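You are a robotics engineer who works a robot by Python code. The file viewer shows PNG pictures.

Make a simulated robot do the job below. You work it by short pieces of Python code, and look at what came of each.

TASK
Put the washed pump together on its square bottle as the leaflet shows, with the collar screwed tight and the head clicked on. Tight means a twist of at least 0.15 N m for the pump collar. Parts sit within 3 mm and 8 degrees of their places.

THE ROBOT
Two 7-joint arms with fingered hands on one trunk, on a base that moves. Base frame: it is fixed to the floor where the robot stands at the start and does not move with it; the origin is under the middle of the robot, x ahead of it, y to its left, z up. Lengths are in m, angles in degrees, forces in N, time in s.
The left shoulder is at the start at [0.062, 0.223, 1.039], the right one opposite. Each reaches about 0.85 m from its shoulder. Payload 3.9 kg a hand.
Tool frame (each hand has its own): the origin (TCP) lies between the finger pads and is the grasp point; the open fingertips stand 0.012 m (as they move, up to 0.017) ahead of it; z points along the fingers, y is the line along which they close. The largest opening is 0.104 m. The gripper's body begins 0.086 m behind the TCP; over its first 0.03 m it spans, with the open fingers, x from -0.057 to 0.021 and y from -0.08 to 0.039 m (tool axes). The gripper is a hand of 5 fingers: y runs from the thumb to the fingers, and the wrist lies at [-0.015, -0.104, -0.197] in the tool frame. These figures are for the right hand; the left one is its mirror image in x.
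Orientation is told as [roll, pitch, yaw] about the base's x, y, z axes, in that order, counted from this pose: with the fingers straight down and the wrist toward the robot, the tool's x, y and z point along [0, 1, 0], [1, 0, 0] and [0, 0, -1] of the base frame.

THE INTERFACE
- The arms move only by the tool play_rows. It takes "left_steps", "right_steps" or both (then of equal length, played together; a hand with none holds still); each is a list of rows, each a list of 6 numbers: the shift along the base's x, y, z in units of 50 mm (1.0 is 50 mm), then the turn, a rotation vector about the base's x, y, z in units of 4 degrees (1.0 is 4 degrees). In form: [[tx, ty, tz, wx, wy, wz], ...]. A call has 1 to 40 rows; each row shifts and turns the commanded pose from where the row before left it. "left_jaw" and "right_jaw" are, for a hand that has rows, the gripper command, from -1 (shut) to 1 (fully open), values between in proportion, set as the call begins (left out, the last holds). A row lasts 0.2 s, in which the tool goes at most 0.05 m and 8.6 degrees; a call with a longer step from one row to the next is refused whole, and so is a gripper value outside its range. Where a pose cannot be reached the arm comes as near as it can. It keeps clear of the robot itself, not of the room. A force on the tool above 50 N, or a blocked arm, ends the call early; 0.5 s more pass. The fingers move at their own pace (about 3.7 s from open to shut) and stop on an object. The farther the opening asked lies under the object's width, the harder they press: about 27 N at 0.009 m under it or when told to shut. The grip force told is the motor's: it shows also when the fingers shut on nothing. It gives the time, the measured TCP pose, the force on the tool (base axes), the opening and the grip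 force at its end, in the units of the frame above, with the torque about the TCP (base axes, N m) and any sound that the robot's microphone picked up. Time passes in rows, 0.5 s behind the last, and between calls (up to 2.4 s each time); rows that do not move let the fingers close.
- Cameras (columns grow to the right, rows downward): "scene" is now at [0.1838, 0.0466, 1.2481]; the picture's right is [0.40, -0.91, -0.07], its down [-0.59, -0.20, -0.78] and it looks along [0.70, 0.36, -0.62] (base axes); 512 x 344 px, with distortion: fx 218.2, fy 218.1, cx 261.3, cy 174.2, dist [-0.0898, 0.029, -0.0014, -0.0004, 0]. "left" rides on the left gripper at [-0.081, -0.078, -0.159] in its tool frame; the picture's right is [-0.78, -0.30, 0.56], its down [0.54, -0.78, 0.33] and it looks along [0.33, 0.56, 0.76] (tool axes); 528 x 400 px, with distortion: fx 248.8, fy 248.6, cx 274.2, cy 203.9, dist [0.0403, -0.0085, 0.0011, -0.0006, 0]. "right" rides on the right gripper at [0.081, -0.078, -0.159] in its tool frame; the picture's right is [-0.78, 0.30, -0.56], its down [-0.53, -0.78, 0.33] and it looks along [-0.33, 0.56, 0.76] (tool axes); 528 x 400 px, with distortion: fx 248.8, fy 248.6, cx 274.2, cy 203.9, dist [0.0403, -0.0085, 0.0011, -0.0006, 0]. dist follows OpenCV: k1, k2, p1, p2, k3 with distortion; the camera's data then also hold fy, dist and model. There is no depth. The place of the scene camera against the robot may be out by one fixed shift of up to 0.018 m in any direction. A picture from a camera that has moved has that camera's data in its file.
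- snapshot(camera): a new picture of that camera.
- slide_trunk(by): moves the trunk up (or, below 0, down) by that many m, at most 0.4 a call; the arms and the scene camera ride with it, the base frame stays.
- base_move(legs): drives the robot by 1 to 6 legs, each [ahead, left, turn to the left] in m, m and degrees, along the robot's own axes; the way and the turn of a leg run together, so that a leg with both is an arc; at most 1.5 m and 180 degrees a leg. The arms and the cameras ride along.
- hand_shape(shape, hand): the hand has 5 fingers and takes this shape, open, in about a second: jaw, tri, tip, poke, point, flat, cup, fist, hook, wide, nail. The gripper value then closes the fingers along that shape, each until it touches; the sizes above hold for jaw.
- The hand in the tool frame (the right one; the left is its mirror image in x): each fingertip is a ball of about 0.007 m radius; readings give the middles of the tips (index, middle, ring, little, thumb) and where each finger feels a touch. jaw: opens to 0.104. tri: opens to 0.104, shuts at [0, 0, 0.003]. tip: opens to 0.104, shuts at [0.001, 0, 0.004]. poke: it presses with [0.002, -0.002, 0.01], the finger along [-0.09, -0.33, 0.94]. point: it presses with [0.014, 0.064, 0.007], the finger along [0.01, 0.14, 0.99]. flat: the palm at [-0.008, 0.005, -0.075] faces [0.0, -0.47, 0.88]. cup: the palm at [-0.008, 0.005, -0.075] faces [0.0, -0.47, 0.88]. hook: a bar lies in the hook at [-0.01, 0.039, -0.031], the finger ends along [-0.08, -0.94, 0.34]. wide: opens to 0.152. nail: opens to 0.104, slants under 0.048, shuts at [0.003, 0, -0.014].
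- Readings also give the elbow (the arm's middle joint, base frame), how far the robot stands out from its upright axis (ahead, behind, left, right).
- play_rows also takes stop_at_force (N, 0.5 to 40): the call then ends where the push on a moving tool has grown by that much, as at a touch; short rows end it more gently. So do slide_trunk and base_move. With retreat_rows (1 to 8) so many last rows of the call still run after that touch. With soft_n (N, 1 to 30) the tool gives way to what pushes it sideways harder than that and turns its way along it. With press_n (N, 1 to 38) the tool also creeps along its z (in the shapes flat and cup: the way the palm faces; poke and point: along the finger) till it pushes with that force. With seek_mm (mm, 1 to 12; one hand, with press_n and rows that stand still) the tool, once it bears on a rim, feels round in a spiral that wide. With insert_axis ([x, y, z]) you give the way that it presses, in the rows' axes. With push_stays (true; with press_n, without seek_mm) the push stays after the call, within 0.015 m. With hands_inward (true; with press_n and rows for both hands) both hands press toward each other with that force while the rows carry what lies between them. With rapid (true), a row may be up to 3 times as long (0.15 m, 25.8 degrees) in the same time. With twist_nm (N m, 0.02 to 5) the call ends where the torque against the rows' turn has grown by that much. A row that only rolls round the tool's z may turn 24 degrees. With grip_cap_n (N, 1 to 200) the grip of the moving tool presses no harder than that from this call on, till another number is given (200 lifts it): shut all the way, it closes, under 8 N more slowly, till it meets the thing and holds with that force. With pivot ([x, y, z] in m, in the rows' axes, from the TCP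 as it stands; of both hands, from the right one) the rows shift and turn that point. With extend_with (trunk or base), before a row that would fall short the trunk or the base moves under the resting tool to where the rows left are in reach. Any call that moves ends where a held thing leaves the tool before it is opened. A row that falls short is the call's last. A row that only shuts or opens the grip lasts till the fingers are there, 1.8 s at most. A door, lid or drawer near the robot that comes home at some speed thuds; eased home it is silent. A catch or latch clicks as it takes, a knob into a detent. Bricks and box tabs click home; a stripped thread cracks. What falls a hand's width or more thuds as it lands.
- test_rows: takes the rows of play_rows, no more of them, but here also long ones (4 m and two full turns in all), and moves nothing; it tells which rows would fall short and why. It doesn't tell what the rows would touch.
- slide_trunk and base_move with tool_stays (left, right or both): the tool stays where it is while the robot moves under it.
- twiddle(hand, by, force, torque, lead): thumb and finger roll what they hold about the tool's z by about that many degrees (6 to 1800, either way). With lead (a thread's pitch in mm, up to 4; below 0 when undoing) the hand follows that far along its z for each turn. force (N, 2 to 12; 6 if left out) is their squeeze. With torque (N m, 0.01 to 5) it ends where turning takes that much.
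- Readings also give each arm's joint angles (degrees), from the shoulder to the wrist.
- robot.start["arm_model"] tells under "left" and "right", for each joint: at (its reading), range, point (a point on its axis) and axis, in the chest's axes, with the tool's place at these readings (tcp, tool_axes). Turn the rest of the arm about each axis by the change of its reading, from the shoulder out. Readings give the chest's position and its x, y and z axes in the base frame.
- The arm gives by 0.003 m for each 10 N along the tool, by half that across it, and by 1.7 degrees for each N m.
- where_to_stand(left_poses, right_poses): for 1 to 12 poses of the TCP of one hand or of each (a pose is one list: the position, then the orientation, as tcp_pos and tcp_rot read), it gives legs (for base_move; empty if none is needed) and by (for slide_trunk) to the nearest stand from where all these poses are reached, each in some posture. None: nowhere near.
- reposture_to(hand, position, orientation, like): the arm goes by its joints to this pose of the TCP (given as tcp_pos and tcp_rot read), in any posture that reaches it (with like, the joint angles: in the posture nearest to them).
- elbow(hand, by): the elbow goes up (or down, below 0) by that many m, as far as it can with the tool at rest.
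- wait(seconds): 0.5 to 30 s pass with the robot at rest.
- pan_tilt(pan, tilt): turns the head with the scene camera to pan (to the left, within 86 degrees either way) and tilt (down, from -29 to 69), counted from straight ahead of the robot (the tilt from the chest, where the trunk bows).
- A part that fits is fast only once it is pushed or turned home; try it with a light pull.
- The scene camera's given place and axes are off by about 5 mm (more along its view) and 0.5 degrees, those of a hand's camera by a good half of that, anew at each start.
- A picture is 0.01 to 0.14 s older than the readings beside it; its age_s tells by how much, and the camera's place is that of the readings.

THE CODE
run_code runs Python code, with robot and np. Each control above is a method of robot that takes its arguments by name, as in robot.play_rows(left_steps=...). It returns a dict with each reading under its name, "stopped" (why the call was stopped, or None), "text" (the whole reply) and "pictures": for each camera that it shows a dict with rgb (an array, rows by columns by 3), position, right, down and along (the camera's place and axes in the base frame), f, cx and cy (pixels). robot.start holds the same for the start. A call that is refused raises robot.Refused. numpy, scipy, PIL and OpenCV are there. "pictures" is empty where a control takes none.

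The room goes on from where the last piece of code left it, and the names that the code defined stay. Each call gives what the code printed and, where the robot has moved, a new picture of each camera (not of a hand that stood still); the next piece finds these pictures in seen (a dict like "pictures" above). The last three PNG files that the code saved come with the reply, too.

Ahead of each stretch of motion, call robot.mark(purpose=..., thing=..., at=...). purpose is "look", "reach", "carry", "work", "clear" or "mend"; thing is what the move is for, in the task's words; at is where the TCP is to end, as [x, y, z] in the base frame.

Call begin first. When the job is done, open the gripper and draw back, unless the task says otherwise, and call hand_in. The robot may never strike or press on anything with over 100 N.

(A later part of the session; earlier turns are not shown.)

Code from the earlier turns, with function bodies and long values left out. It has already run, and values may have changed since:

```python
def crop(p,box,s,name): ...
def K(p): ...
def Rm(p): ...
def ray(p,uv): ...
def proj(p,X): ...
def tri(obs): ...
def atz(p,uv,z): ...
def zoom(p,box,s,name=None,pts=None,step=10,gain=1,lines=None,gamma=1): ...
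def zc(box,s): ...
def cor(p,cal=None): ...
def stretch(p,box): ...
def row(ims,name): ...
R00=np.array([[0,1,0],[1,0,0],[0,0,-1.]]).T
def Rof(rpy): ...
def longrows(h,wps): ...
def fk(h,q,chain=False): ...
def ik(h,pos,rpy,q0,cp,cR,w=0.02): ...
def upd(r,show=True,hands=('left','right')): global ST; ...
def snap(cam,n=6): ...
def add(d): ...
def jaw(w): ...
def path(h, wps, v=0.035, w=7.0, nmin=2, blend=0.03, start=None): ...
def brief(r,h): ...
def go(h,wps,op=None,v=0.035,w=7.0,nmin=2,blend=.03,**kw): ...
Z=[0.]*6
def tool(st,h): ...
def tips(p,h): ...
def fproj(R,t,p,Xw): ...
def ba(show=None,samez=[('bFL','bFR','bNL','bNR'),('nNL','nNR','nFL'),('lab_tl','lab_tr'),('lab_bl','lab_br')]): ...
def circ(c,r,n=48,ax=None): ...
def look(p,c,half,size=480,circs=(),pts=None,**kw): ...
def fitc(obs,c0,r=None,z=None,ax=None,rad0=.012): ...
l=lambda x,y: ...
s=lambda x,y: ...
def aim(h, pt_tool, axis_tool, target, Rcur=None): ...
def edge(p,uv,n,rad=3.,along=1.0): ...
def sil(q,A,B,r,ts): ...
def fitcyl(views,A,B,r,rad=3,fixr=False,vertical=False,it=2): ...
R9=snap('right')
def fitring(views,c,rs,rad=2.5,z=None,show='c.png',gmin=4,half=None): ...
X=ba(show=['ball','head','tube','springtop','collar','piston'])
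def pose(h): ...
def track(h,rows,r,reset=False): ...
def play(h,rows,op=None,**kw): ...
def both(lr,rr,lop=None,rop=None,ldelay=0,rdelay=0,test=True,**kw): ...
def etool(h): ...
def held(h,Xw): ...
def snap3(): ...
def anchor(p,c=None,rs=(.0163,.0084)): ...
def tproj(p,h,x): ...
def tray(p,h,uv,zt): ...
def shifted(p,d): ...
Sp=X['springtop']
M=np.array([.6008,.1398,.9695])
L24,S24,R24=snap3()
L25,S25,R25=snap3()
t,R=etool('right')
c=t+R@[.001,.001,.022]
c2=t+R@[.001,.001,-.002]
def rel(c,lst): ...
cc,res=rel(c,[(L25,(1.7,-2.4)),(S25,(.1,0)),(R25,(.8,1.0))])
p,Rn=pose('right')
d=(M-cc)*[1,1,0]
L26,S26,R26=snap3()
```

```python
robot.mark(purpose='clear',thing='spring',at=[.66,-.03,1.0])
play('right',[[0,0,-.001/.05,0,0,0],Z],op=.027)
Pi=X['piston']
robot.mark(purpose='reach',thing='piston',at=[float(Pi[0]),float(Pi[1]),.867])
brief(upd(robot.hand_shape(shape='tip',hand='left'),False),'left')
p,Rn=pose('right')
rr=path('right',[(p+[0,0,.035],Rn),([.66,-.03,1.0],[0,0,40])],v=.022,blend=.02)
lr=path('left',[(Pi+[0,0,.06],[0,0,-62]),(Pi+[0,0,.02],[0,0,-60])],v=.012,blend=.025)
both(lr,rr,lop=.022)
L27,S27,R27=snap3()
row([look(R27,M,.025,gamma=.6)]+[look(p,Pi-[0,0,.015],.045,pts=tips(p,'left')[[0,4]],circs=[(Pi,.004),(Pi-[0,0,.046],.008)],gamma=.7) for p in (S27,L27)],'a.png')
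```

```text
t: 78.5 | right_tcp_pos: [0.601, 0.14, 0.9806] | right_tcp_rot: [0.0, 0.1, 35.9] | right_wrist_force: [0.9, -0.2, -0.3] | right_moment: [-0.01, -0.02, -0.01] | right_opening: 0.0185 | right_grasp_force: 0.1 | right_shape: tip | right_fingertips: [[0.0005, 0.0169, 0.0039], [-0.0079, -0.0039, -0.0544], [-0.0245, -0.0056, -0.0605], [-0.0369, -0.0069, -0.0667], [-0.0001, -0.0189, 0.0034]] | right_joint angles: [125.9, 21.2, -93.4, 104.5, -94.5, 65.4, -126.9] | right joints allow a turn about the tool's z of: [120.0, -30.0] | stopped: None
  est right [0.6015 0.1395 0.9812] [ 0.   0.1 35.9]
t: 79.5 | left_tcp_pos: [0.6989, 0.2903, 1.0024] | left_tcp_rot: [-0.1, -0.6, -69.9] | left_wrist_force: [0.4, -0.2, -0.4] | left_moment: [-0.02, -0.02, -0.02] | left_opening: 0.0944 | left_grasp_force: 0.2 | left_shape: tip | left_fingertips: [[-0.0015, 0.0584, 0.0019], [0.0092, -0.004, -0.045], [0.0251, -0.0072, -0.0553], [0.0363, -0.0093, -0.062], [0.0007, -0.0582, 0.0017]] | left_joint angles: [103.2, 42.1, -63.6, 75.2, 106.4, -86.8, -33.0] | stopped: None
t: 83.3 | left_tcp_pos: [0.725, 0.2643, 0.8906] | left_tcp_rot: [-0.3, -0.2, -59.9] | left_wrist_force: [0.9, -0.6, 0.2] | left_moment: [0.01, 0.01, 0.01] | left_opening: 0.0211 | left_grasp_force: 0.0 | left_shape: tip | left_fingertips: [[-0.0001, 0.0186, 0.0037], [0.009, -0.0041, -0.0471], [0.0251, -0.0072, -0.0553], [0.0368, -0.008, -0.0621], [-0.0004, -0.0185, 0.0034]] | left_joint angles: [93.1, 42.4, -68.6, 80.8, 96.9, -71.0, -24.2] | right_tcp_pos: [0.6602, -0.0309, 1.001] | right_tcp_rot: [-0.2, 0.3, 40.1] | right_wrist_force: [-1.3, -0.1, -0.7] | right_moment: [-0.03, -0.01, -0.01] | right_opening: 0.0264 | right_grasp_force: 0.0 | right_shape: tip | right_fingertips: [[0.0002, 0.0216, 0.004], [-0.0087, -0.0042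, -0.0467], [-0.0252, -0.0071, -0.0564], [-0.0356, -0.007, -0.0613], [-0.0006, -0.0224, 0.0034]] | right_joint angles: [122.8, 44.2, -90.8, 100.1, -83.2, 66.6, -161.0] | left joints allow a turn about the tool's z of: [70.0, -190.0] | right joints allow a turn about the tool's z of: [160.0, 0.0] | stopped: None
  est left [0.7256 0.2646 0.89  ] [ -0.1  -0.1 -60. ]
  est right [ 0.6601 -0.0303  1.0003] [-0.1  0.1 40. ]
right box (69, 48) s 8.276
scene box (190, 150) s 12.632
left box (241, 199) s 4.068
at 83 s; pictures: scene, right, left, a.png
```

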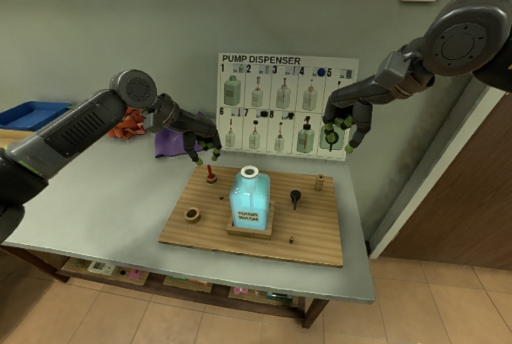

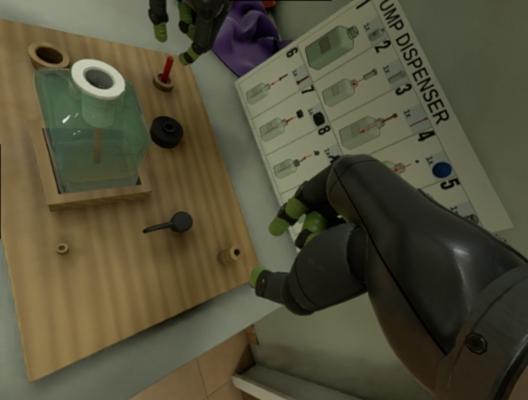

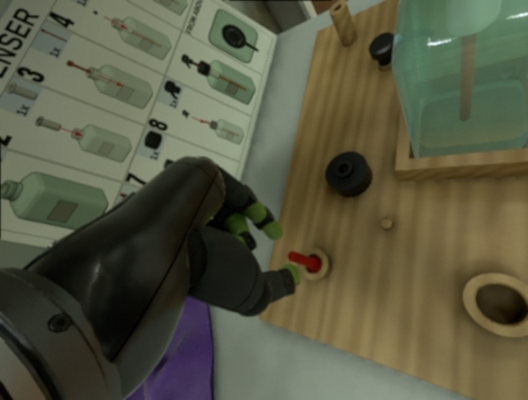

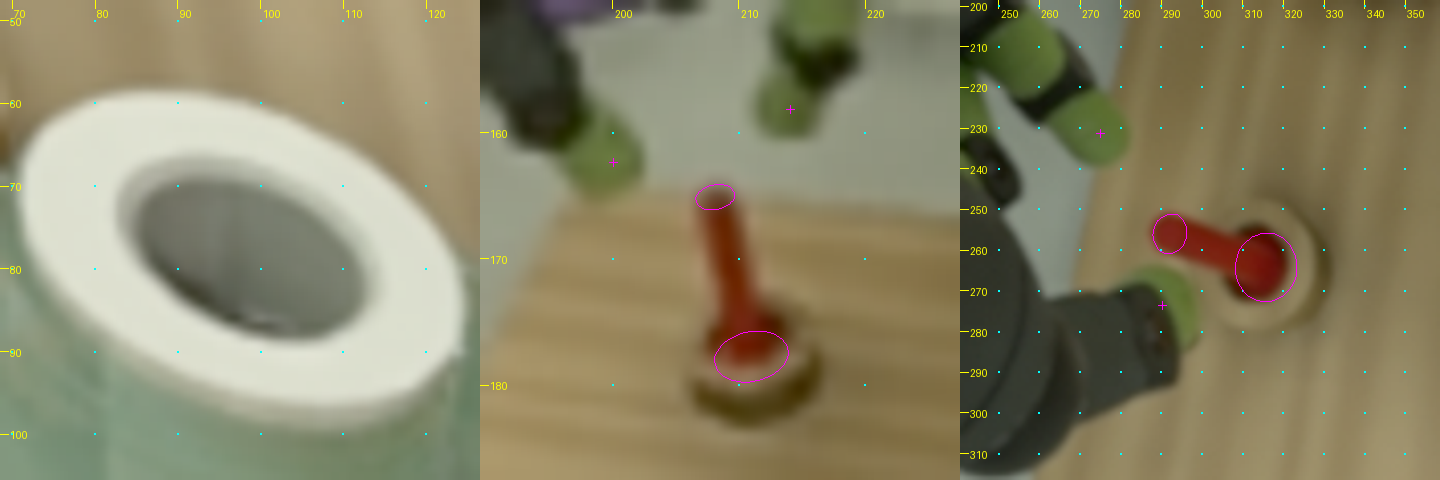

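```python
t,R=etool('left');bt=tray(L27,'left',(291.6,255.7),t[2]-Pi[2]);print(bt)
bt[2]+=.007
tgt=t+R@(bt-[-.0004,0,.0036]);print(tgt)
go('left',[(tgt,[0,0,-60])],v=.009)
L28,S28,R28=snap3()
row([look(p,Pi-[0,0,.007],.03,pts=np.vstack([tips(p,'left')[[0,4]],tips(p,'left')[[0,4]].mean(0)]),gamma=.7) for p in (R28,S28,L28)],'a.png')
```

```text
[0.0011 0.0001 0.0203]
[0.7269 0.2653 0.8663]
t: 84.5 | left_tcp_pos: [0.7263, 0.2647, 0.867] | left_tcp_rot: [-0.3, -0.2, -59.9] | left_wrist_force: [0.0, 0.0, -0.2] | left_moment: [-0.02, 0.0, -0.01] | left_opening: 0.0211 | left_grasp_force: 0.0 | left_shape: tip | left_fingertips: [[-0.0001, 0.0186, 0.0037], [0.009, -0.0041, -0.0471], [0.0251, -0.0072, -0.0553], [0.0368, -0.008, -0.0621], [-0.0004, -0.0185, 0.0034]] | left_joint angles: [90.5, 42.6, -68.8, 81.0, 95.8, -68.9, -25.2] | left joints allow a turn about the tool's z of: [70.0, -190.0] | stopped: None
  est left [0.7267 0.2651 0.8665] [ -0.1  -0.1 -60. ]
right box (148, 41) s 12.0
scene box (195, 154) s 18.462
left box (236, 207) s 5.333
at 85 s; pictures: scene, left, a.png
```

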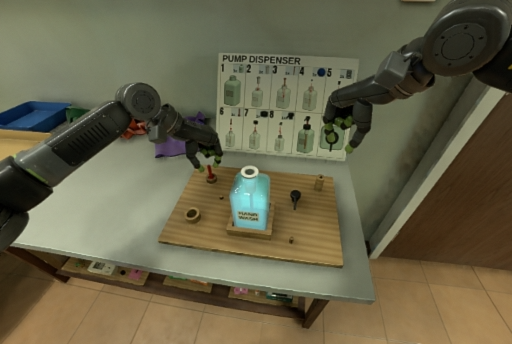

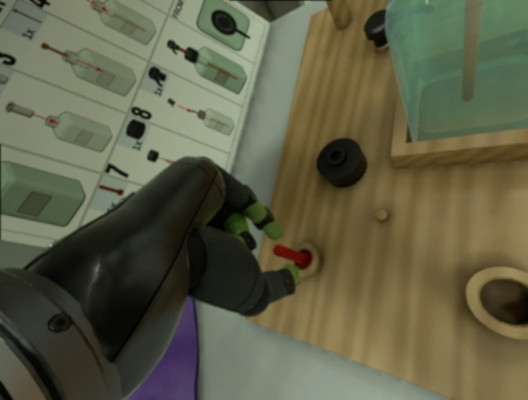

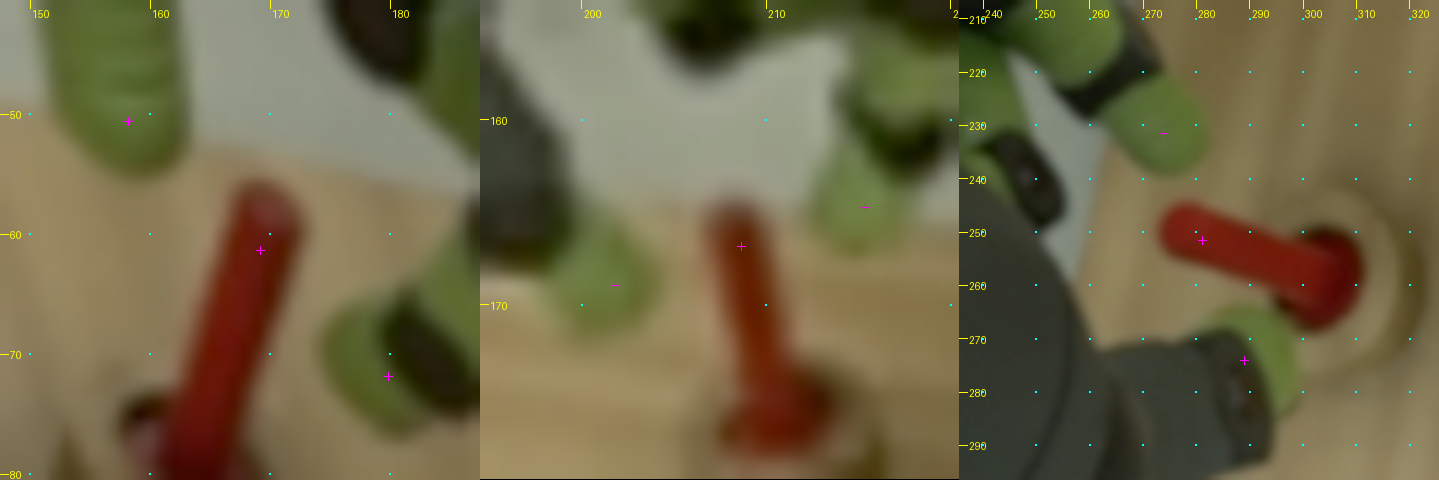

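```python
r=play('left',[[0,0,-.0008/.05,0,0,0]]+[Z]*4,op=0.0,grip_cap_n=5)
tc=r.get('left_touch');print(tc)
L29,S29,R29=snap3()
row([look(p,Pi-[0,0,.015],.04,gamma=.7) for p in (R29,S29,L29)],'a.png')
```

```text
t: 86.6 | left_tcp_pos: [0.7256, 0.2644, 0.8664] | left_tcp_rot: [-0.3, -0.2, -59.9] | left_wrist_force: [0.2, -1.1, 0.3] | left_mean force: [0.07, -0.3, 0.04] | left_moment: [-0.03, 0.01, 0.01] | left_opening: 0.0053 | left_grasp_force: 5.4 | left_shape: tip | left_fingertips: [[-0.0016, 0.0084, 0.0039], [0.0093, -0.0028, -0.0554], [0.0254, -0.0069, -0.0626], [0.0362, -0.0066, -0.0696], [0.0005, -0.011, 0.0025]] | left_touch: [[-0.0006, 0.004, 0.0038], -, -, -, [-0.001, -0.0059, 0.0039]] | left_joint angles: [90.4, 42.6, -68.8, 81.0, 95.8, -68.8, -25.3] | left joints allow a turn about the tool's z of: [70.0, -190.0] | stopped: None
  est left [0.7264 0.2649 0.8659] [ -0.2  -0.1 -59.9]
[[-0.0006, 0.004, 0.0038], None, None, None, [-0.001, -0.0059, 0.0039]]
right box (141, 39) s 9.231
scene box (192, 152) s 14.118
left box (229, 195) s 4.138
at 87 s; pictures: scene, left, a.png
```

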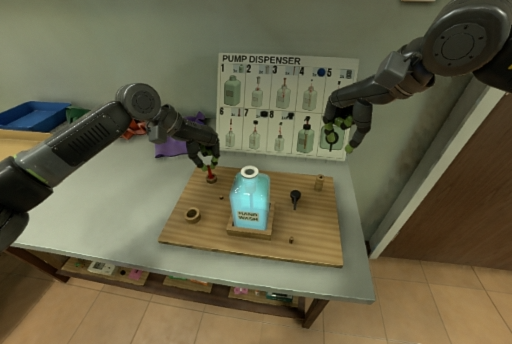

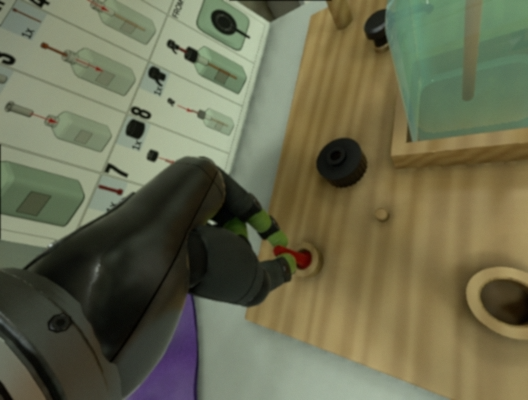

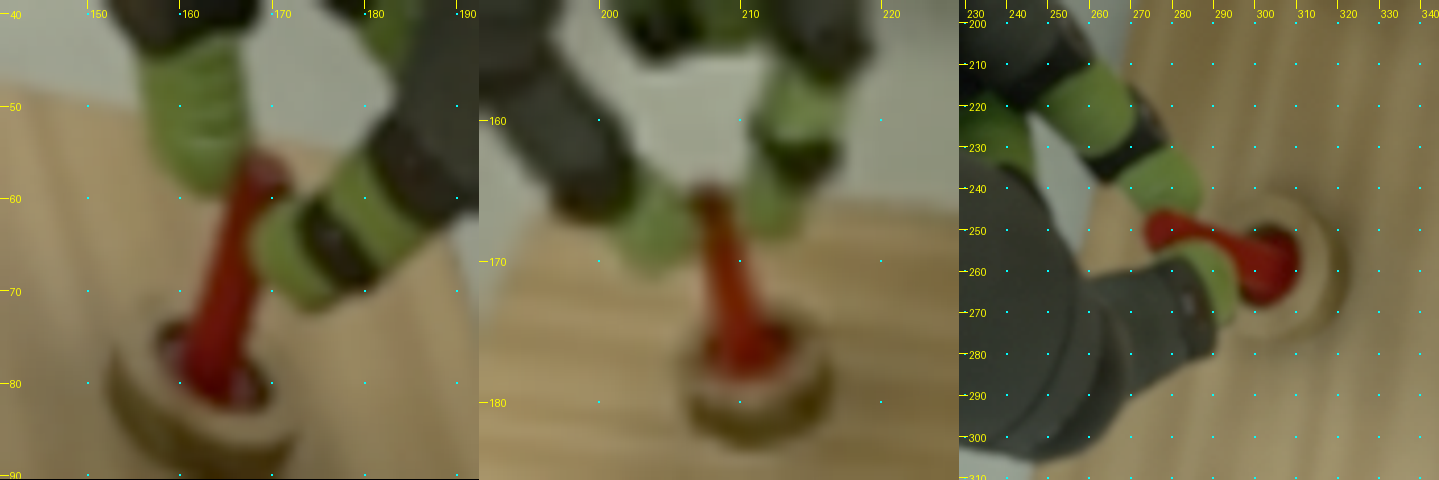

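```python
robot.mark(purpose='carry',thing='piston',at=[.6008,.1398,1.008])
p,Rn=pose('left')
rows=path('left',[(p+[0,0,.08],Rn),([.67,.21,1.04],[0,0,-60]),([.6012,.1398,1.029],[0,0,-60])],v=.02,blend=.035)
print(robot.test_rows(left_steps=rows)['text'][:100])
play('left',rows)
L30,S30,R30=snap3()
La,Sa,Ra=anchor(L30),anchor(S30),anchor(R30)
t,R=etool('left');c=t+R@[-.0005,0,.051];c2=t+R@[-.0005,0,-.0035]
row([look(p,M+[0,0,.025],.04,circs=[(M,.0163),(M,.0085),(c,.0078),(c2,.004)],gamma=.7) for p in (La,Sa,Ra)],'a.png')
row([look(p,M+[0,0,.025],.04,gamma=.7) for p in (La,Sa,Ra)],'b.png')
```

```text
every row is in reach
left fingertips at the last pose, as now bent (base frame): [[0.605, 0.132, 1.
t: 91.5 | left_tcp_pos: [0.6011, 0.1436, 1.029] | left_tcp_rot: [0.3, 0.0, -59.9] | left_wrist_force: [0.0, -0.5, 0.3] | left_moment: [-0.01, 0.01, -0.01] | left_opening: 0.0058 | left_grasp_force: 4.8 | left_shape: tip | left_fingertips: [[-0.0011, 0.0081, 0.0044], [0.0087, -0.0035, -0.0572], [0.0252, -0.0045, -0.0633], [0.0366, -0.0061, -0.0687], [-0.0004, -0.0111, 0.0024]] | left_touch: [[-0.0008, 0.0034, 0.0045], -, -, -, [-0.0018, -0.0049, 0.0027]] | left_joint angles: [109.4, 35.6, -66.3, 102.2, 97.1, -79.9, 10.3] | left joints allow a turn about the tool's z of: [110.0, -190.0] | stopped: None
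  est left [0.6012 0.1409 1.029 ] [  0.1   0.  -60. ]
ring [0.6014 0.1402 0.9695] [0.0164 0.0094] 61 0.22
ring [0.6001 0.1392 0.9695] [0.0159 0.0083] 64 0.43
ring [0.601  0.142  0.9695] [0.0162 0.0095] 64 0.17
left box (248, 202) s 4.528
scene box (221, 133) s 8.889
right box (50, 1) s 4.8
left box (248, 202) s 4.528
scene box (221, 133) s 8.889
right box (50, 1) s 4.8
at 91 s; pictures: scene, left, a.png, b.png
```

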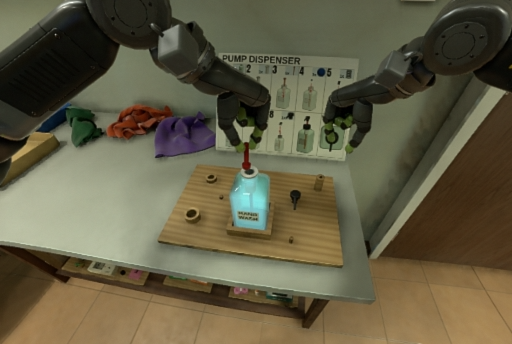

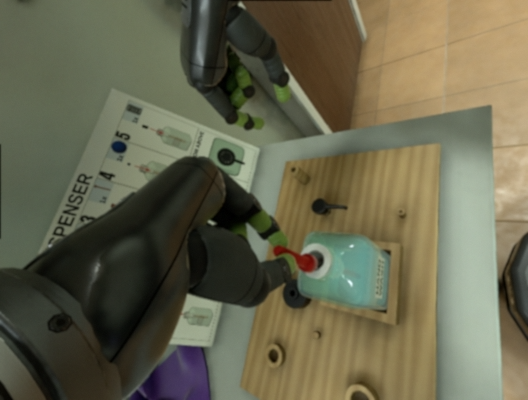

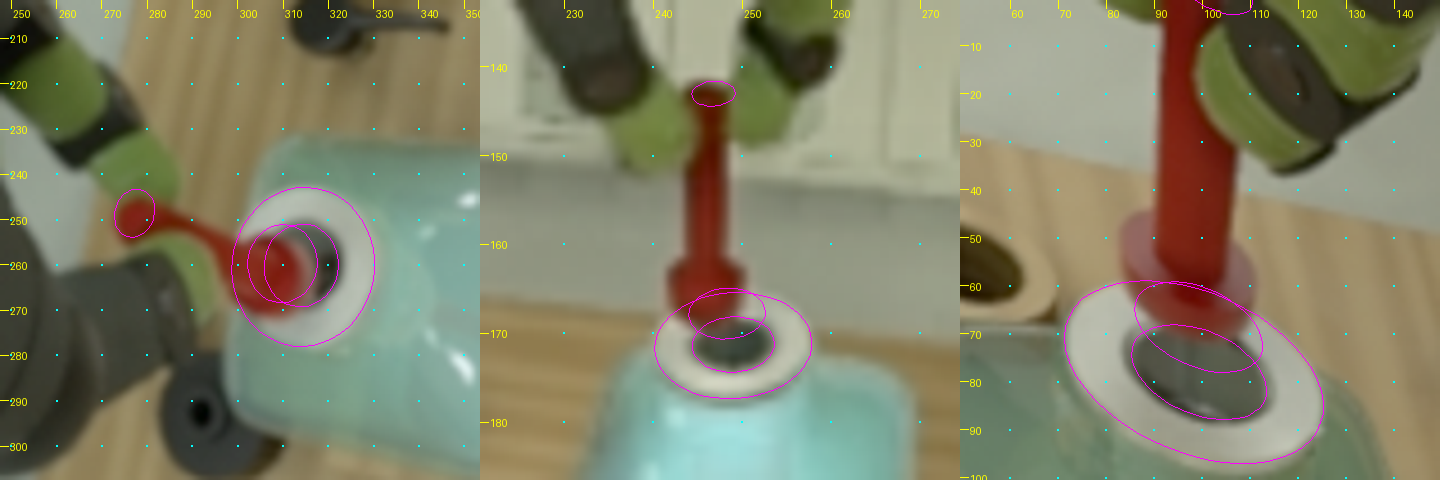

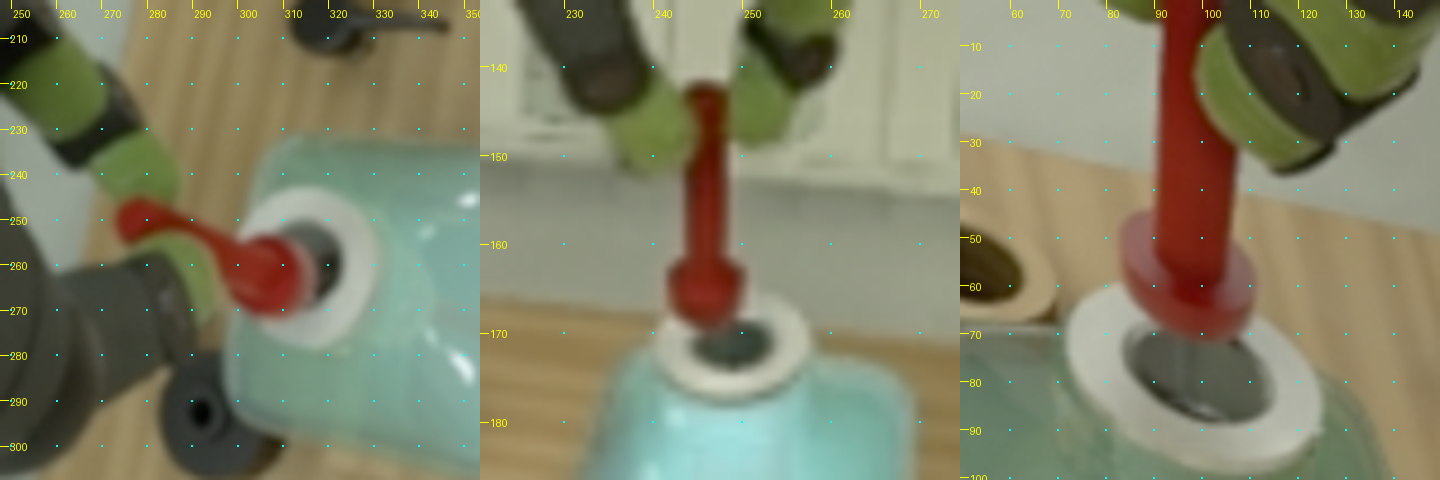

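```python
A,B,rr=fitcyl([(La,.2,.5),(Sa,.35,.7),(Ra,.55,.75)],c2+[0,.001,0],c+[0.001,.0045,.002],.004,rad=2.5)
r=lambda x,y:zc((50,1),4.8)(x-960,y);l=zc((248,202),4.528);s=lambda x,y:zc((221,133),8.889)(x-480,y)
ob=[(Ra,[r(1126,285),r(1140,308),r(1170,330),r(1205,340),r(1240,333)]),(La,[l(285,240),l(301,258),l(305,280),l(297,305),l(275,319)]),(Sa,[s(670,305),s(683,322),s(707,328),s(733,320),s(744,303)])]
print(fitc(ob,B,rad0=.008,ax=A-B))
```

```text
cyl [0.6009 0.1418 1.0325] [0.6006 0.145  0.98  ] 0.0043 n 48 med res 0.06
(array([0.6006, 0.1442, 0.9808]), np.float64(0.0076307574839163455), np.float64(1.08))
at 91 s; pictures: c.png
```

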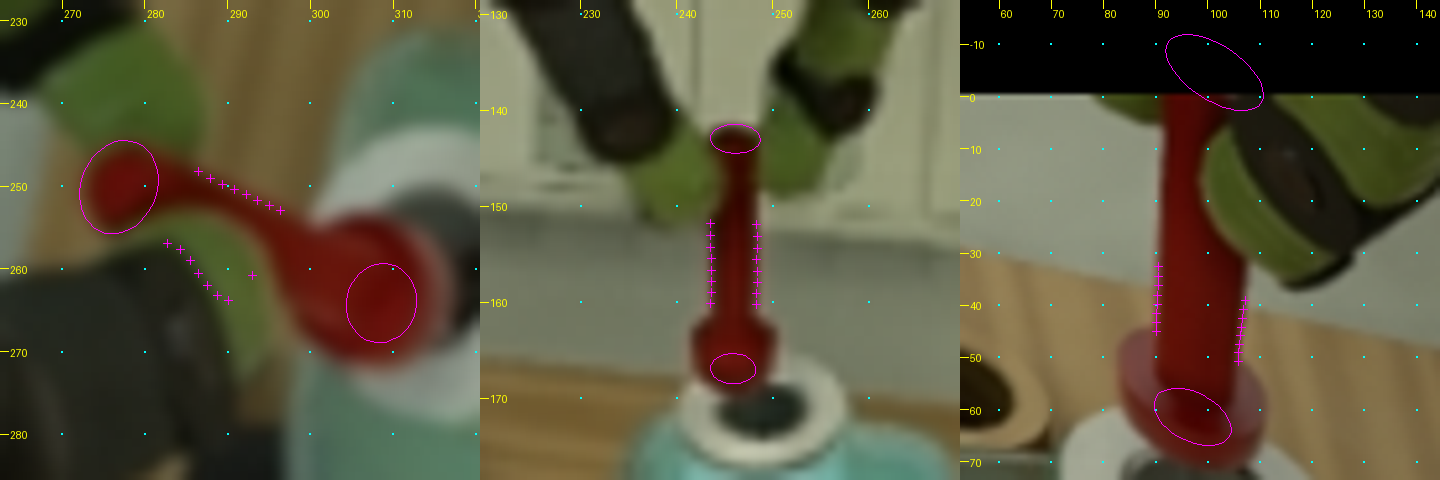

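```python
pb=held('left',[.6006,.1446,.9808]);pt=held('left',[.6009,.1417,1.032])
p,Rn=aim('left',pb,pb-pt,M+[0,0,.004]);print(p,Rn.as_euler('xyz',degrees=True))
go('left',[(p,Rn),(p-[0,0,.019],Rn)],v=.003,w=1.2,blend=.0015,stop_at_force=1.5)
L31,S31,R31=snap3()
t,R=etool('left');print(t+R@pb,t+R@pt)
row([look(p,M+[0,0,.015],.04,gamma=.7) for p in (L31,S31,R31)],'b.png')
```

```text
[0.6011 0.1389 1.0218] [ -1.2432  -2.9741 -59.9354]
t: 94.4 | left_tcp_pos: [0.6005, 0.1389, 1.004] | left_tcp_rot: [-1.3, -2.9, -59.9] | left_wrist_force: [0.2, 0.6, 1.7] | left_moment: [0.0, 0.02, 0.0] | left_opening: 0.0057 | left_grasp_force: 4.7 | left_shape: tip | left_fingertips: [[-0.0011, 0.0081, 0.0044], [0.0087, -0.0035, -0.0572], [0.0252, -0.0045, -0.0633], [0.0366, -0.0061, -0.0687], [-0.0004, -0.0111, 0.0024]] | left_touch: [[-0.0004, 0.0038, 0.0034], -, -, -, [-0.0005, -0.0051, 0.0026]] | left_joint angles: [104.9, 37.9, -66.0, 105.8, 95.0, -75.1, 10.9] | left joints allow a turn about the tool's z of: [150.0, -190.0] | stopped: None
  est left [0.6009 0.1389 1.0032] [ -1.3  -3.  -59.9]
[0.6006 0.1398 0.9549] [0.6006 0.1398 1.0061]
left box (233, 199) s 4.211
scene box (222, 138) s 9.231
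right box (52, 16) s 4.898
at 94 s; pictures: scene, left, b.png
```

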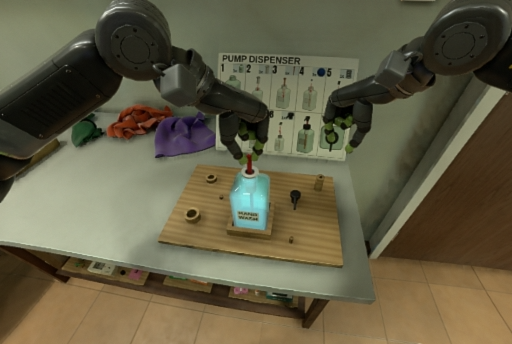

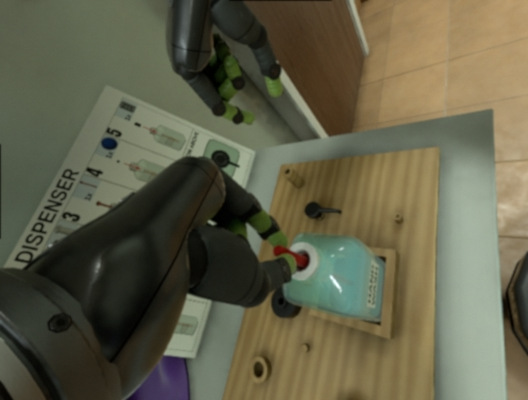

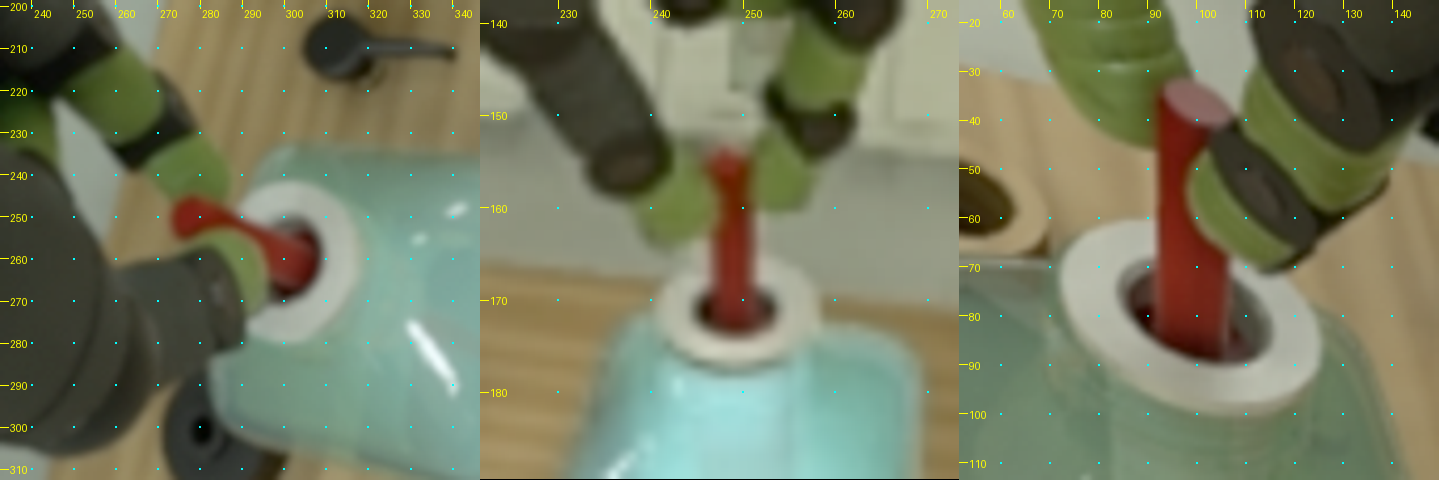

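```python
robot.mark(purpose='clear',thing='piston',at=[.601,.139,1.04])
play('left',[Z]*2,op=.024)
C=X['collar']
robot.mark(purpose='reach',thing='pump collar',at=[float(C[0]),float(C[1]),.833])
p,Rn=pose('left')
rows=path('left',[(p+[0,0,.04],Rn),([C[0]+.004,C[1]+.008,1.03],[0,0,-78]),([C[0],C[1],.862],[0,0,-80])],v=.02,w=5,blend=.02)
print(robot.test_rows(left_steps=rows)['text'][:100])
play('left',rows,op=.058)
L32,S32,R32=snap3()
cs=[(C,.005),(C,.008),(C*[1,1,0]+[0,0,.837],.020),(C*[1,1,0]+[0,0,.815],.020)]
row([look(p,C-[0,0,.01],.045,circs=cs,gamma=.55) for p in (L32,R9,R32)],'a.png')
row([look(p,M+[0,0,.015],.04,gamma=.7) for p in (S32,R32)],'b.png')
```

```text
t: 96.4 | left_tcp_pos: [0.6006, 0.1386, 1.0039] | left_tcp_rot: [-1.3, -2.9, -59.9] | left_wrist_force: [0.1, -0.3, -0.3] | left_mean force: [-0.05, -0.03, 0.04] | left_moment: [0.0, 0.03, -0.01] | left_opening: 0.0226 | left_grasp_force: 0.0 | left_shape: tip | left_fingertips: [[0.0005, 0.0185, 0.0039], [0.0095, -0.0043, -0.0491], [0.0253, -0.0063, -0.0556], [0.0374, -0.009, -0.062], [-0.0002, -0.0198, 0.0031]] | left_joint angles: [104.9, 37.9, -66.0, 105.8, 95.0, -75.1, 10.9] | left joints allow a turn about the tool's z of: [150.0, -190.0] | stopped: None
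  est left [0.6008 0.1388 1.0034] [ -1.3  -2.9 -59.9]
every row is in reach
left fingertips at the last pose, as now bent (base frame): [[0.7, 0.155, 0.85
t: 100.4 | left_tcp_pos: [0.6959, 0.1744, 0.8622] | left_tcp_rot: [0.3, 0.0, -80.2] | left_wrist_force: [1.2, -0.4, -0.5] | left_moment: [0.01, -0.01, 0.04] | left_opening: 0.0571 | left_grasp_force: 0.1 | left_shape: tip | left_fingertips: [[0.0005, 0.036, 0.0041], [0.009, -0.0038, -0.0475], [0.0239, -0.0065, -0.0564], [0.0374, -0.009, -0.062], [-0.0002, -0.0369, 0.0028]] | left_joint angles: [89.8, 32.4, -68.5, 80.3, 99.3, -73.1, -36.3] | left joints allow a turn about the tool's z of: [70.0, -220.0] | stopped: None
  est left [0.6962 0.1745 0.8621] [  0.1  -0.  -80.1]
left box (234, 196) s 3.934
right box (64, 78) s 6.0
right box (134, 99) s 7.273
scene box (222, 138) s 9.231
right box (52, 16) s 4.898
at 101 s; pictures: scene, left, a.png, b.png
```

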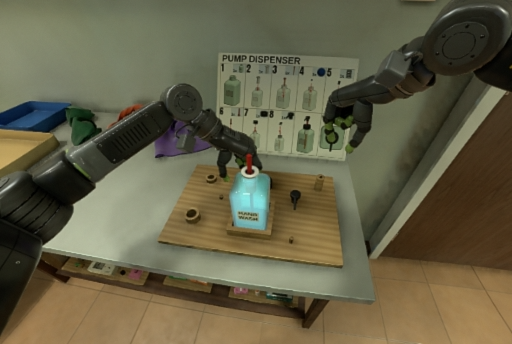

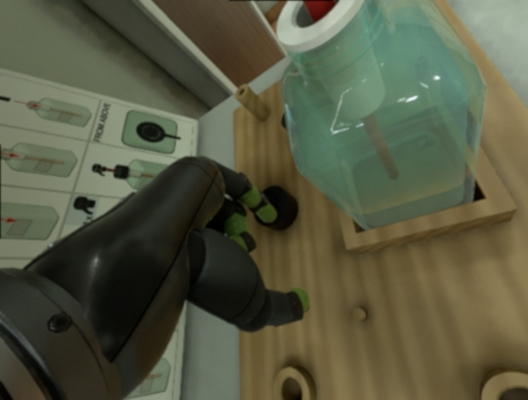

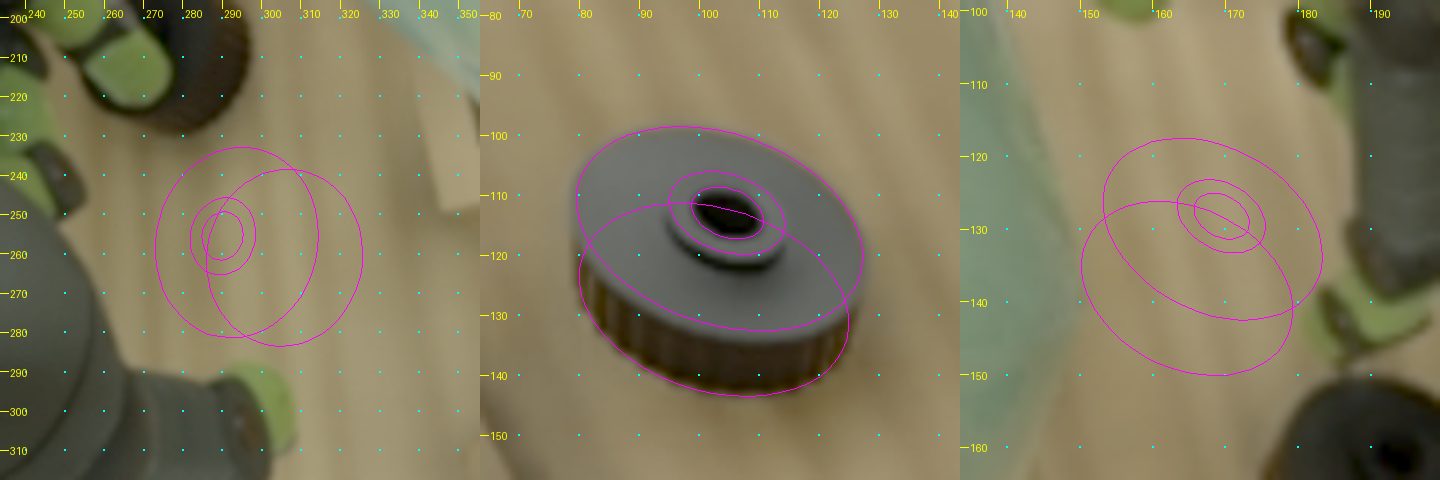

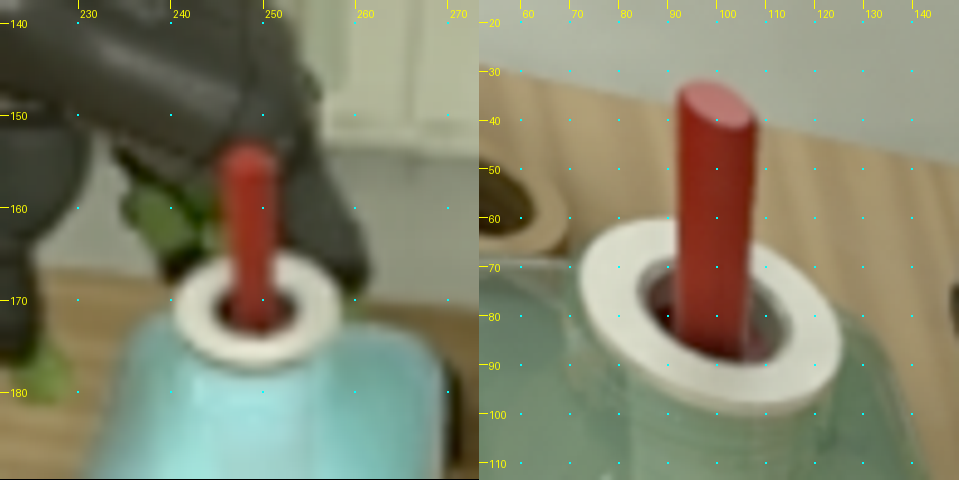

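```python
L33,S33,R33=snap3()
row([zoom(R31,(130,100,230,200),6,gamma=.6),zoom(R33,(130,100,230,200),6,gamma=.6)],'a.png')
row([zoom(L33,(235,165,315,245),7.5,gamma=.55),zoom(S33,(240,150,320,230),7.5,gamma=.6)],'b.png')
print(np.abs(R33['rgb'].astype(int)-R32['rgb']).max())
zoom(R33,(0,0,300,400),3,'c.png',step=50)
```

```text
10
at 101 s; pictures: a.png, b.png, c.png
```

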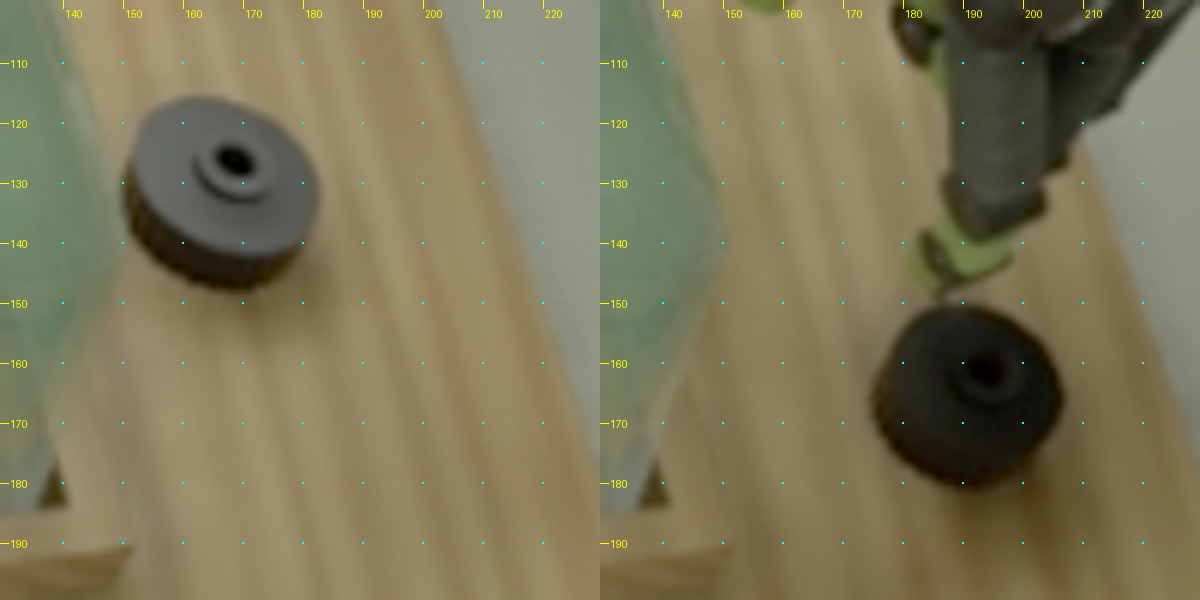

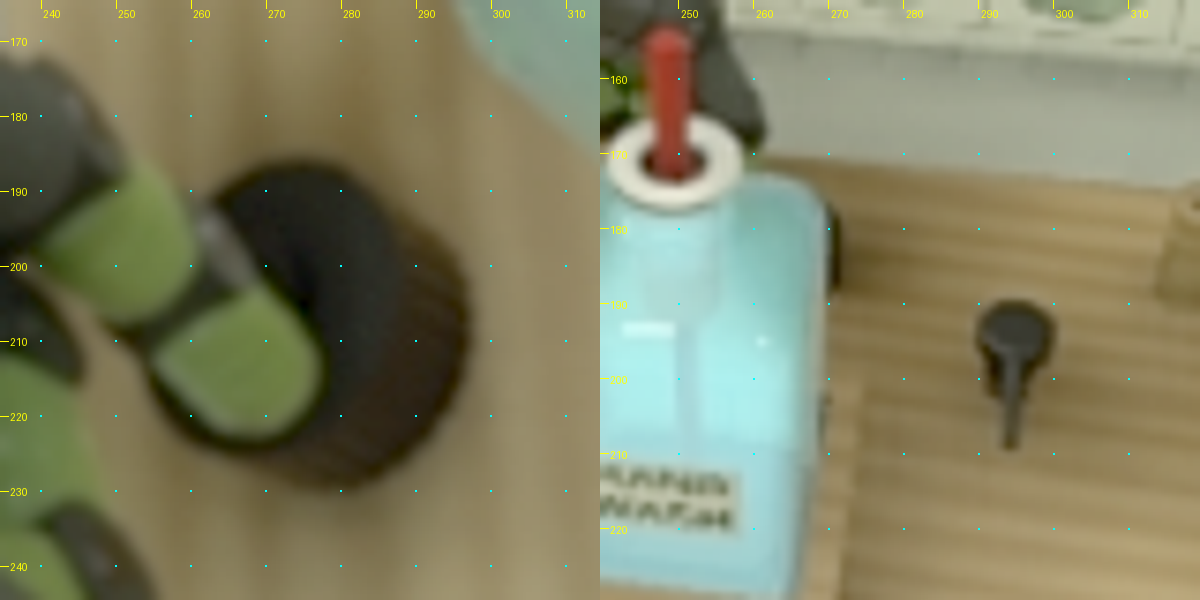

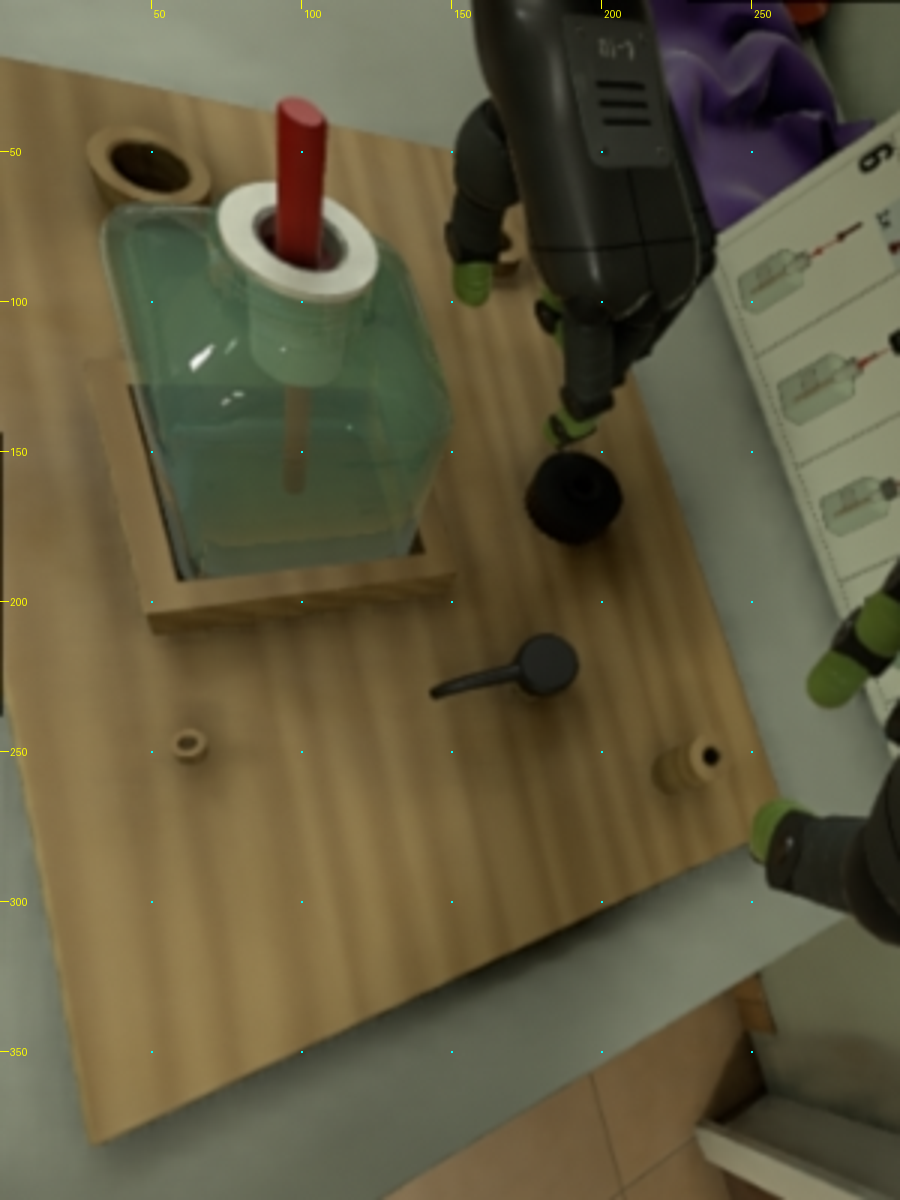

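```python
c_old=atz(cor(R31),(168.5,126.2),C[2]);c_new=atz(cor(R33),(193.8,161),C[2]);C2=C+c_new-c_old;print(c_old,c_new,C2)
cs=[(C2,.005),(C2*[1,1,0]+[0,0,.8365],.0203),(C2*[1,1,0]+[0,0,.815],.0203)]
row([look(p,C2-[0,0,.01],.045,circs=cs,gamma=.55) for p in (L33,S33,R33)],'a.png')
for yaw in (-80,-90,-100):
    R=Rof([0,0,yaw]).as_matrix()@R00;t=C2*[1,1,0]+[0,0,.833]
    print(yaw,'cam',t+R@[-.081,-.078,-.159],'wrist',t+R@[.015,-.104,-.197],robot.test_rows(left_steps=path('left',[(t+[0,0,.03],[0,0,yaw]),(t,[0,0,yaw]),(t+[0,0,.21],[0,0,yaw])]))['text'][:120])
```

```text
[0.6962 0.1778 0.8414] [0.7112 0.1207 0.8414] [0.7114 0.1175 0.8414]
left box (217, 152) s 4.444
scene box (243, 161) s 12.0
right box (158, 132) s 7.059
-80 cam [0.618  0.1802 0.992 ] wrist [0.7081 0.2225 1.03  ] every row is in reach
left fingertips at the last pose, as now bent (base frame): [[0.718, 0.081, 1.039], [0.72, 0.122, 
-90 cam [0.6304 0.1955 0.992 ] wrist [0.7264 0.2215 1.03  ] every row is in reach
left fingertips at the last pose, as now bent (base frame): [[0.712, 0.081, 1.039], [0.721, 0.121,
-100 cam [0.6451 0.2084 0.992 ] wrist [0.7442 0.2173 1.03  ] every row is in reach
left fingertips at the last pose, as now bent (base frame): [[0.705, 0.081, 1.039], [0.721, 0.119,
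at 101 s; pictures: scene, a.png
```

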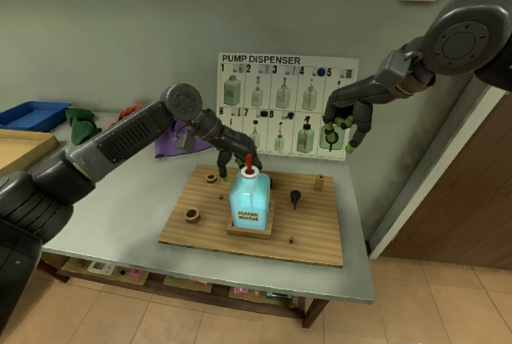

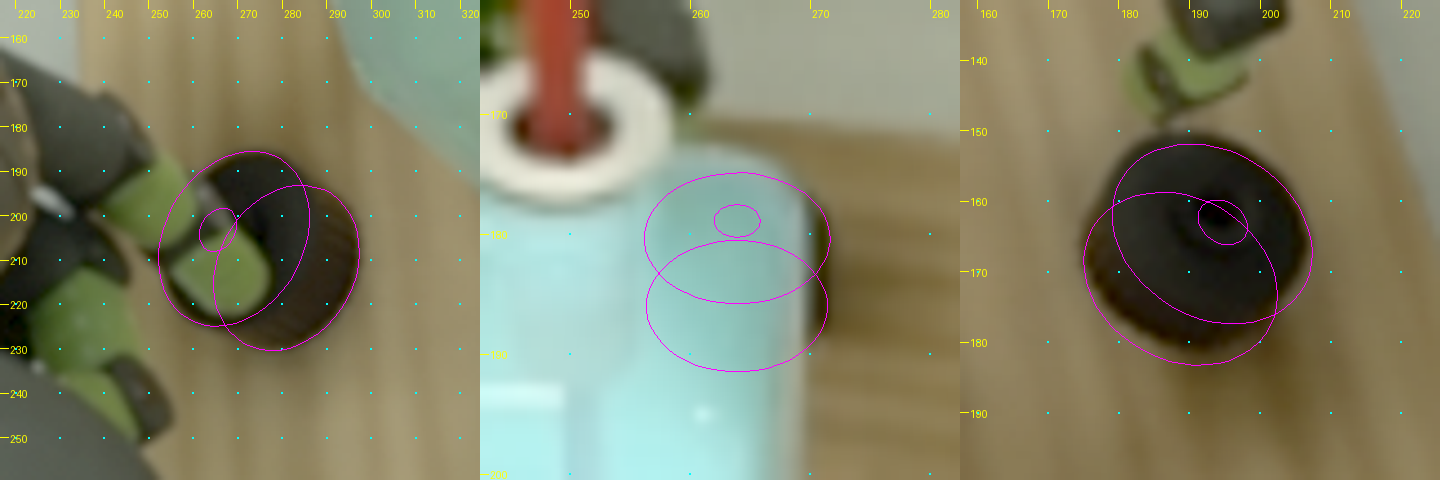

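```python
robot.mark(purpose='reach',thing='pump collar',at=[.7112,.1175,.8325])
go('left',[([.7112,.1175,.866],[0,0,-98])],v=.014,w=5)
L34,S34,R34=snap3()
cs=[(C2,.005),(C2*[1,1,0]+[0,0,.8365],.0203),(C2*[1,1,0]+[0,0,.815],.0203)]
row([look(p,C2-[0,0,.005],.045,size=640,circs=cs,pts=tips(p,'left')[[0,4]],gamma=.55) for p in (L34,R34)],'a.png')
```

```text
t: 102.3 | left_tcp_pos: [0.7125, 0.1147, 0.8676] | left_tcp_rot: [0.0, 0.3, -98.1] | left_wrist_force: [0.1, 0.4, -0.2] | left_moment: [-0.04, 0.02, 0.0] | left_opening: 0.0571 | left_grasp_force: 0.1 | left_shape: tip | left_fingertips: [[0.0005, 0.036, 0.0041], [0.009, -0.0038, -0.0475], [0.0239, -0.0065, -0.0564], [0.0374, -0.009, -0.062], [-0.0002, -0.0369, 0.0028]] | left_joint angles: [92.5, 17.1, -67.5, 60.7, 103.8, -82.8, -56.5] | left joints allow a turn about the tool's z of: [40.0, -150.0] | stopped: None
  est left [0.7116 0.1167 0.8665] [  0.    0.1 -98. ]
left box (236, 196) s 5.246
right box (159, 130) s 9.412
at 102 s; pictures: scene, left, a.png
```

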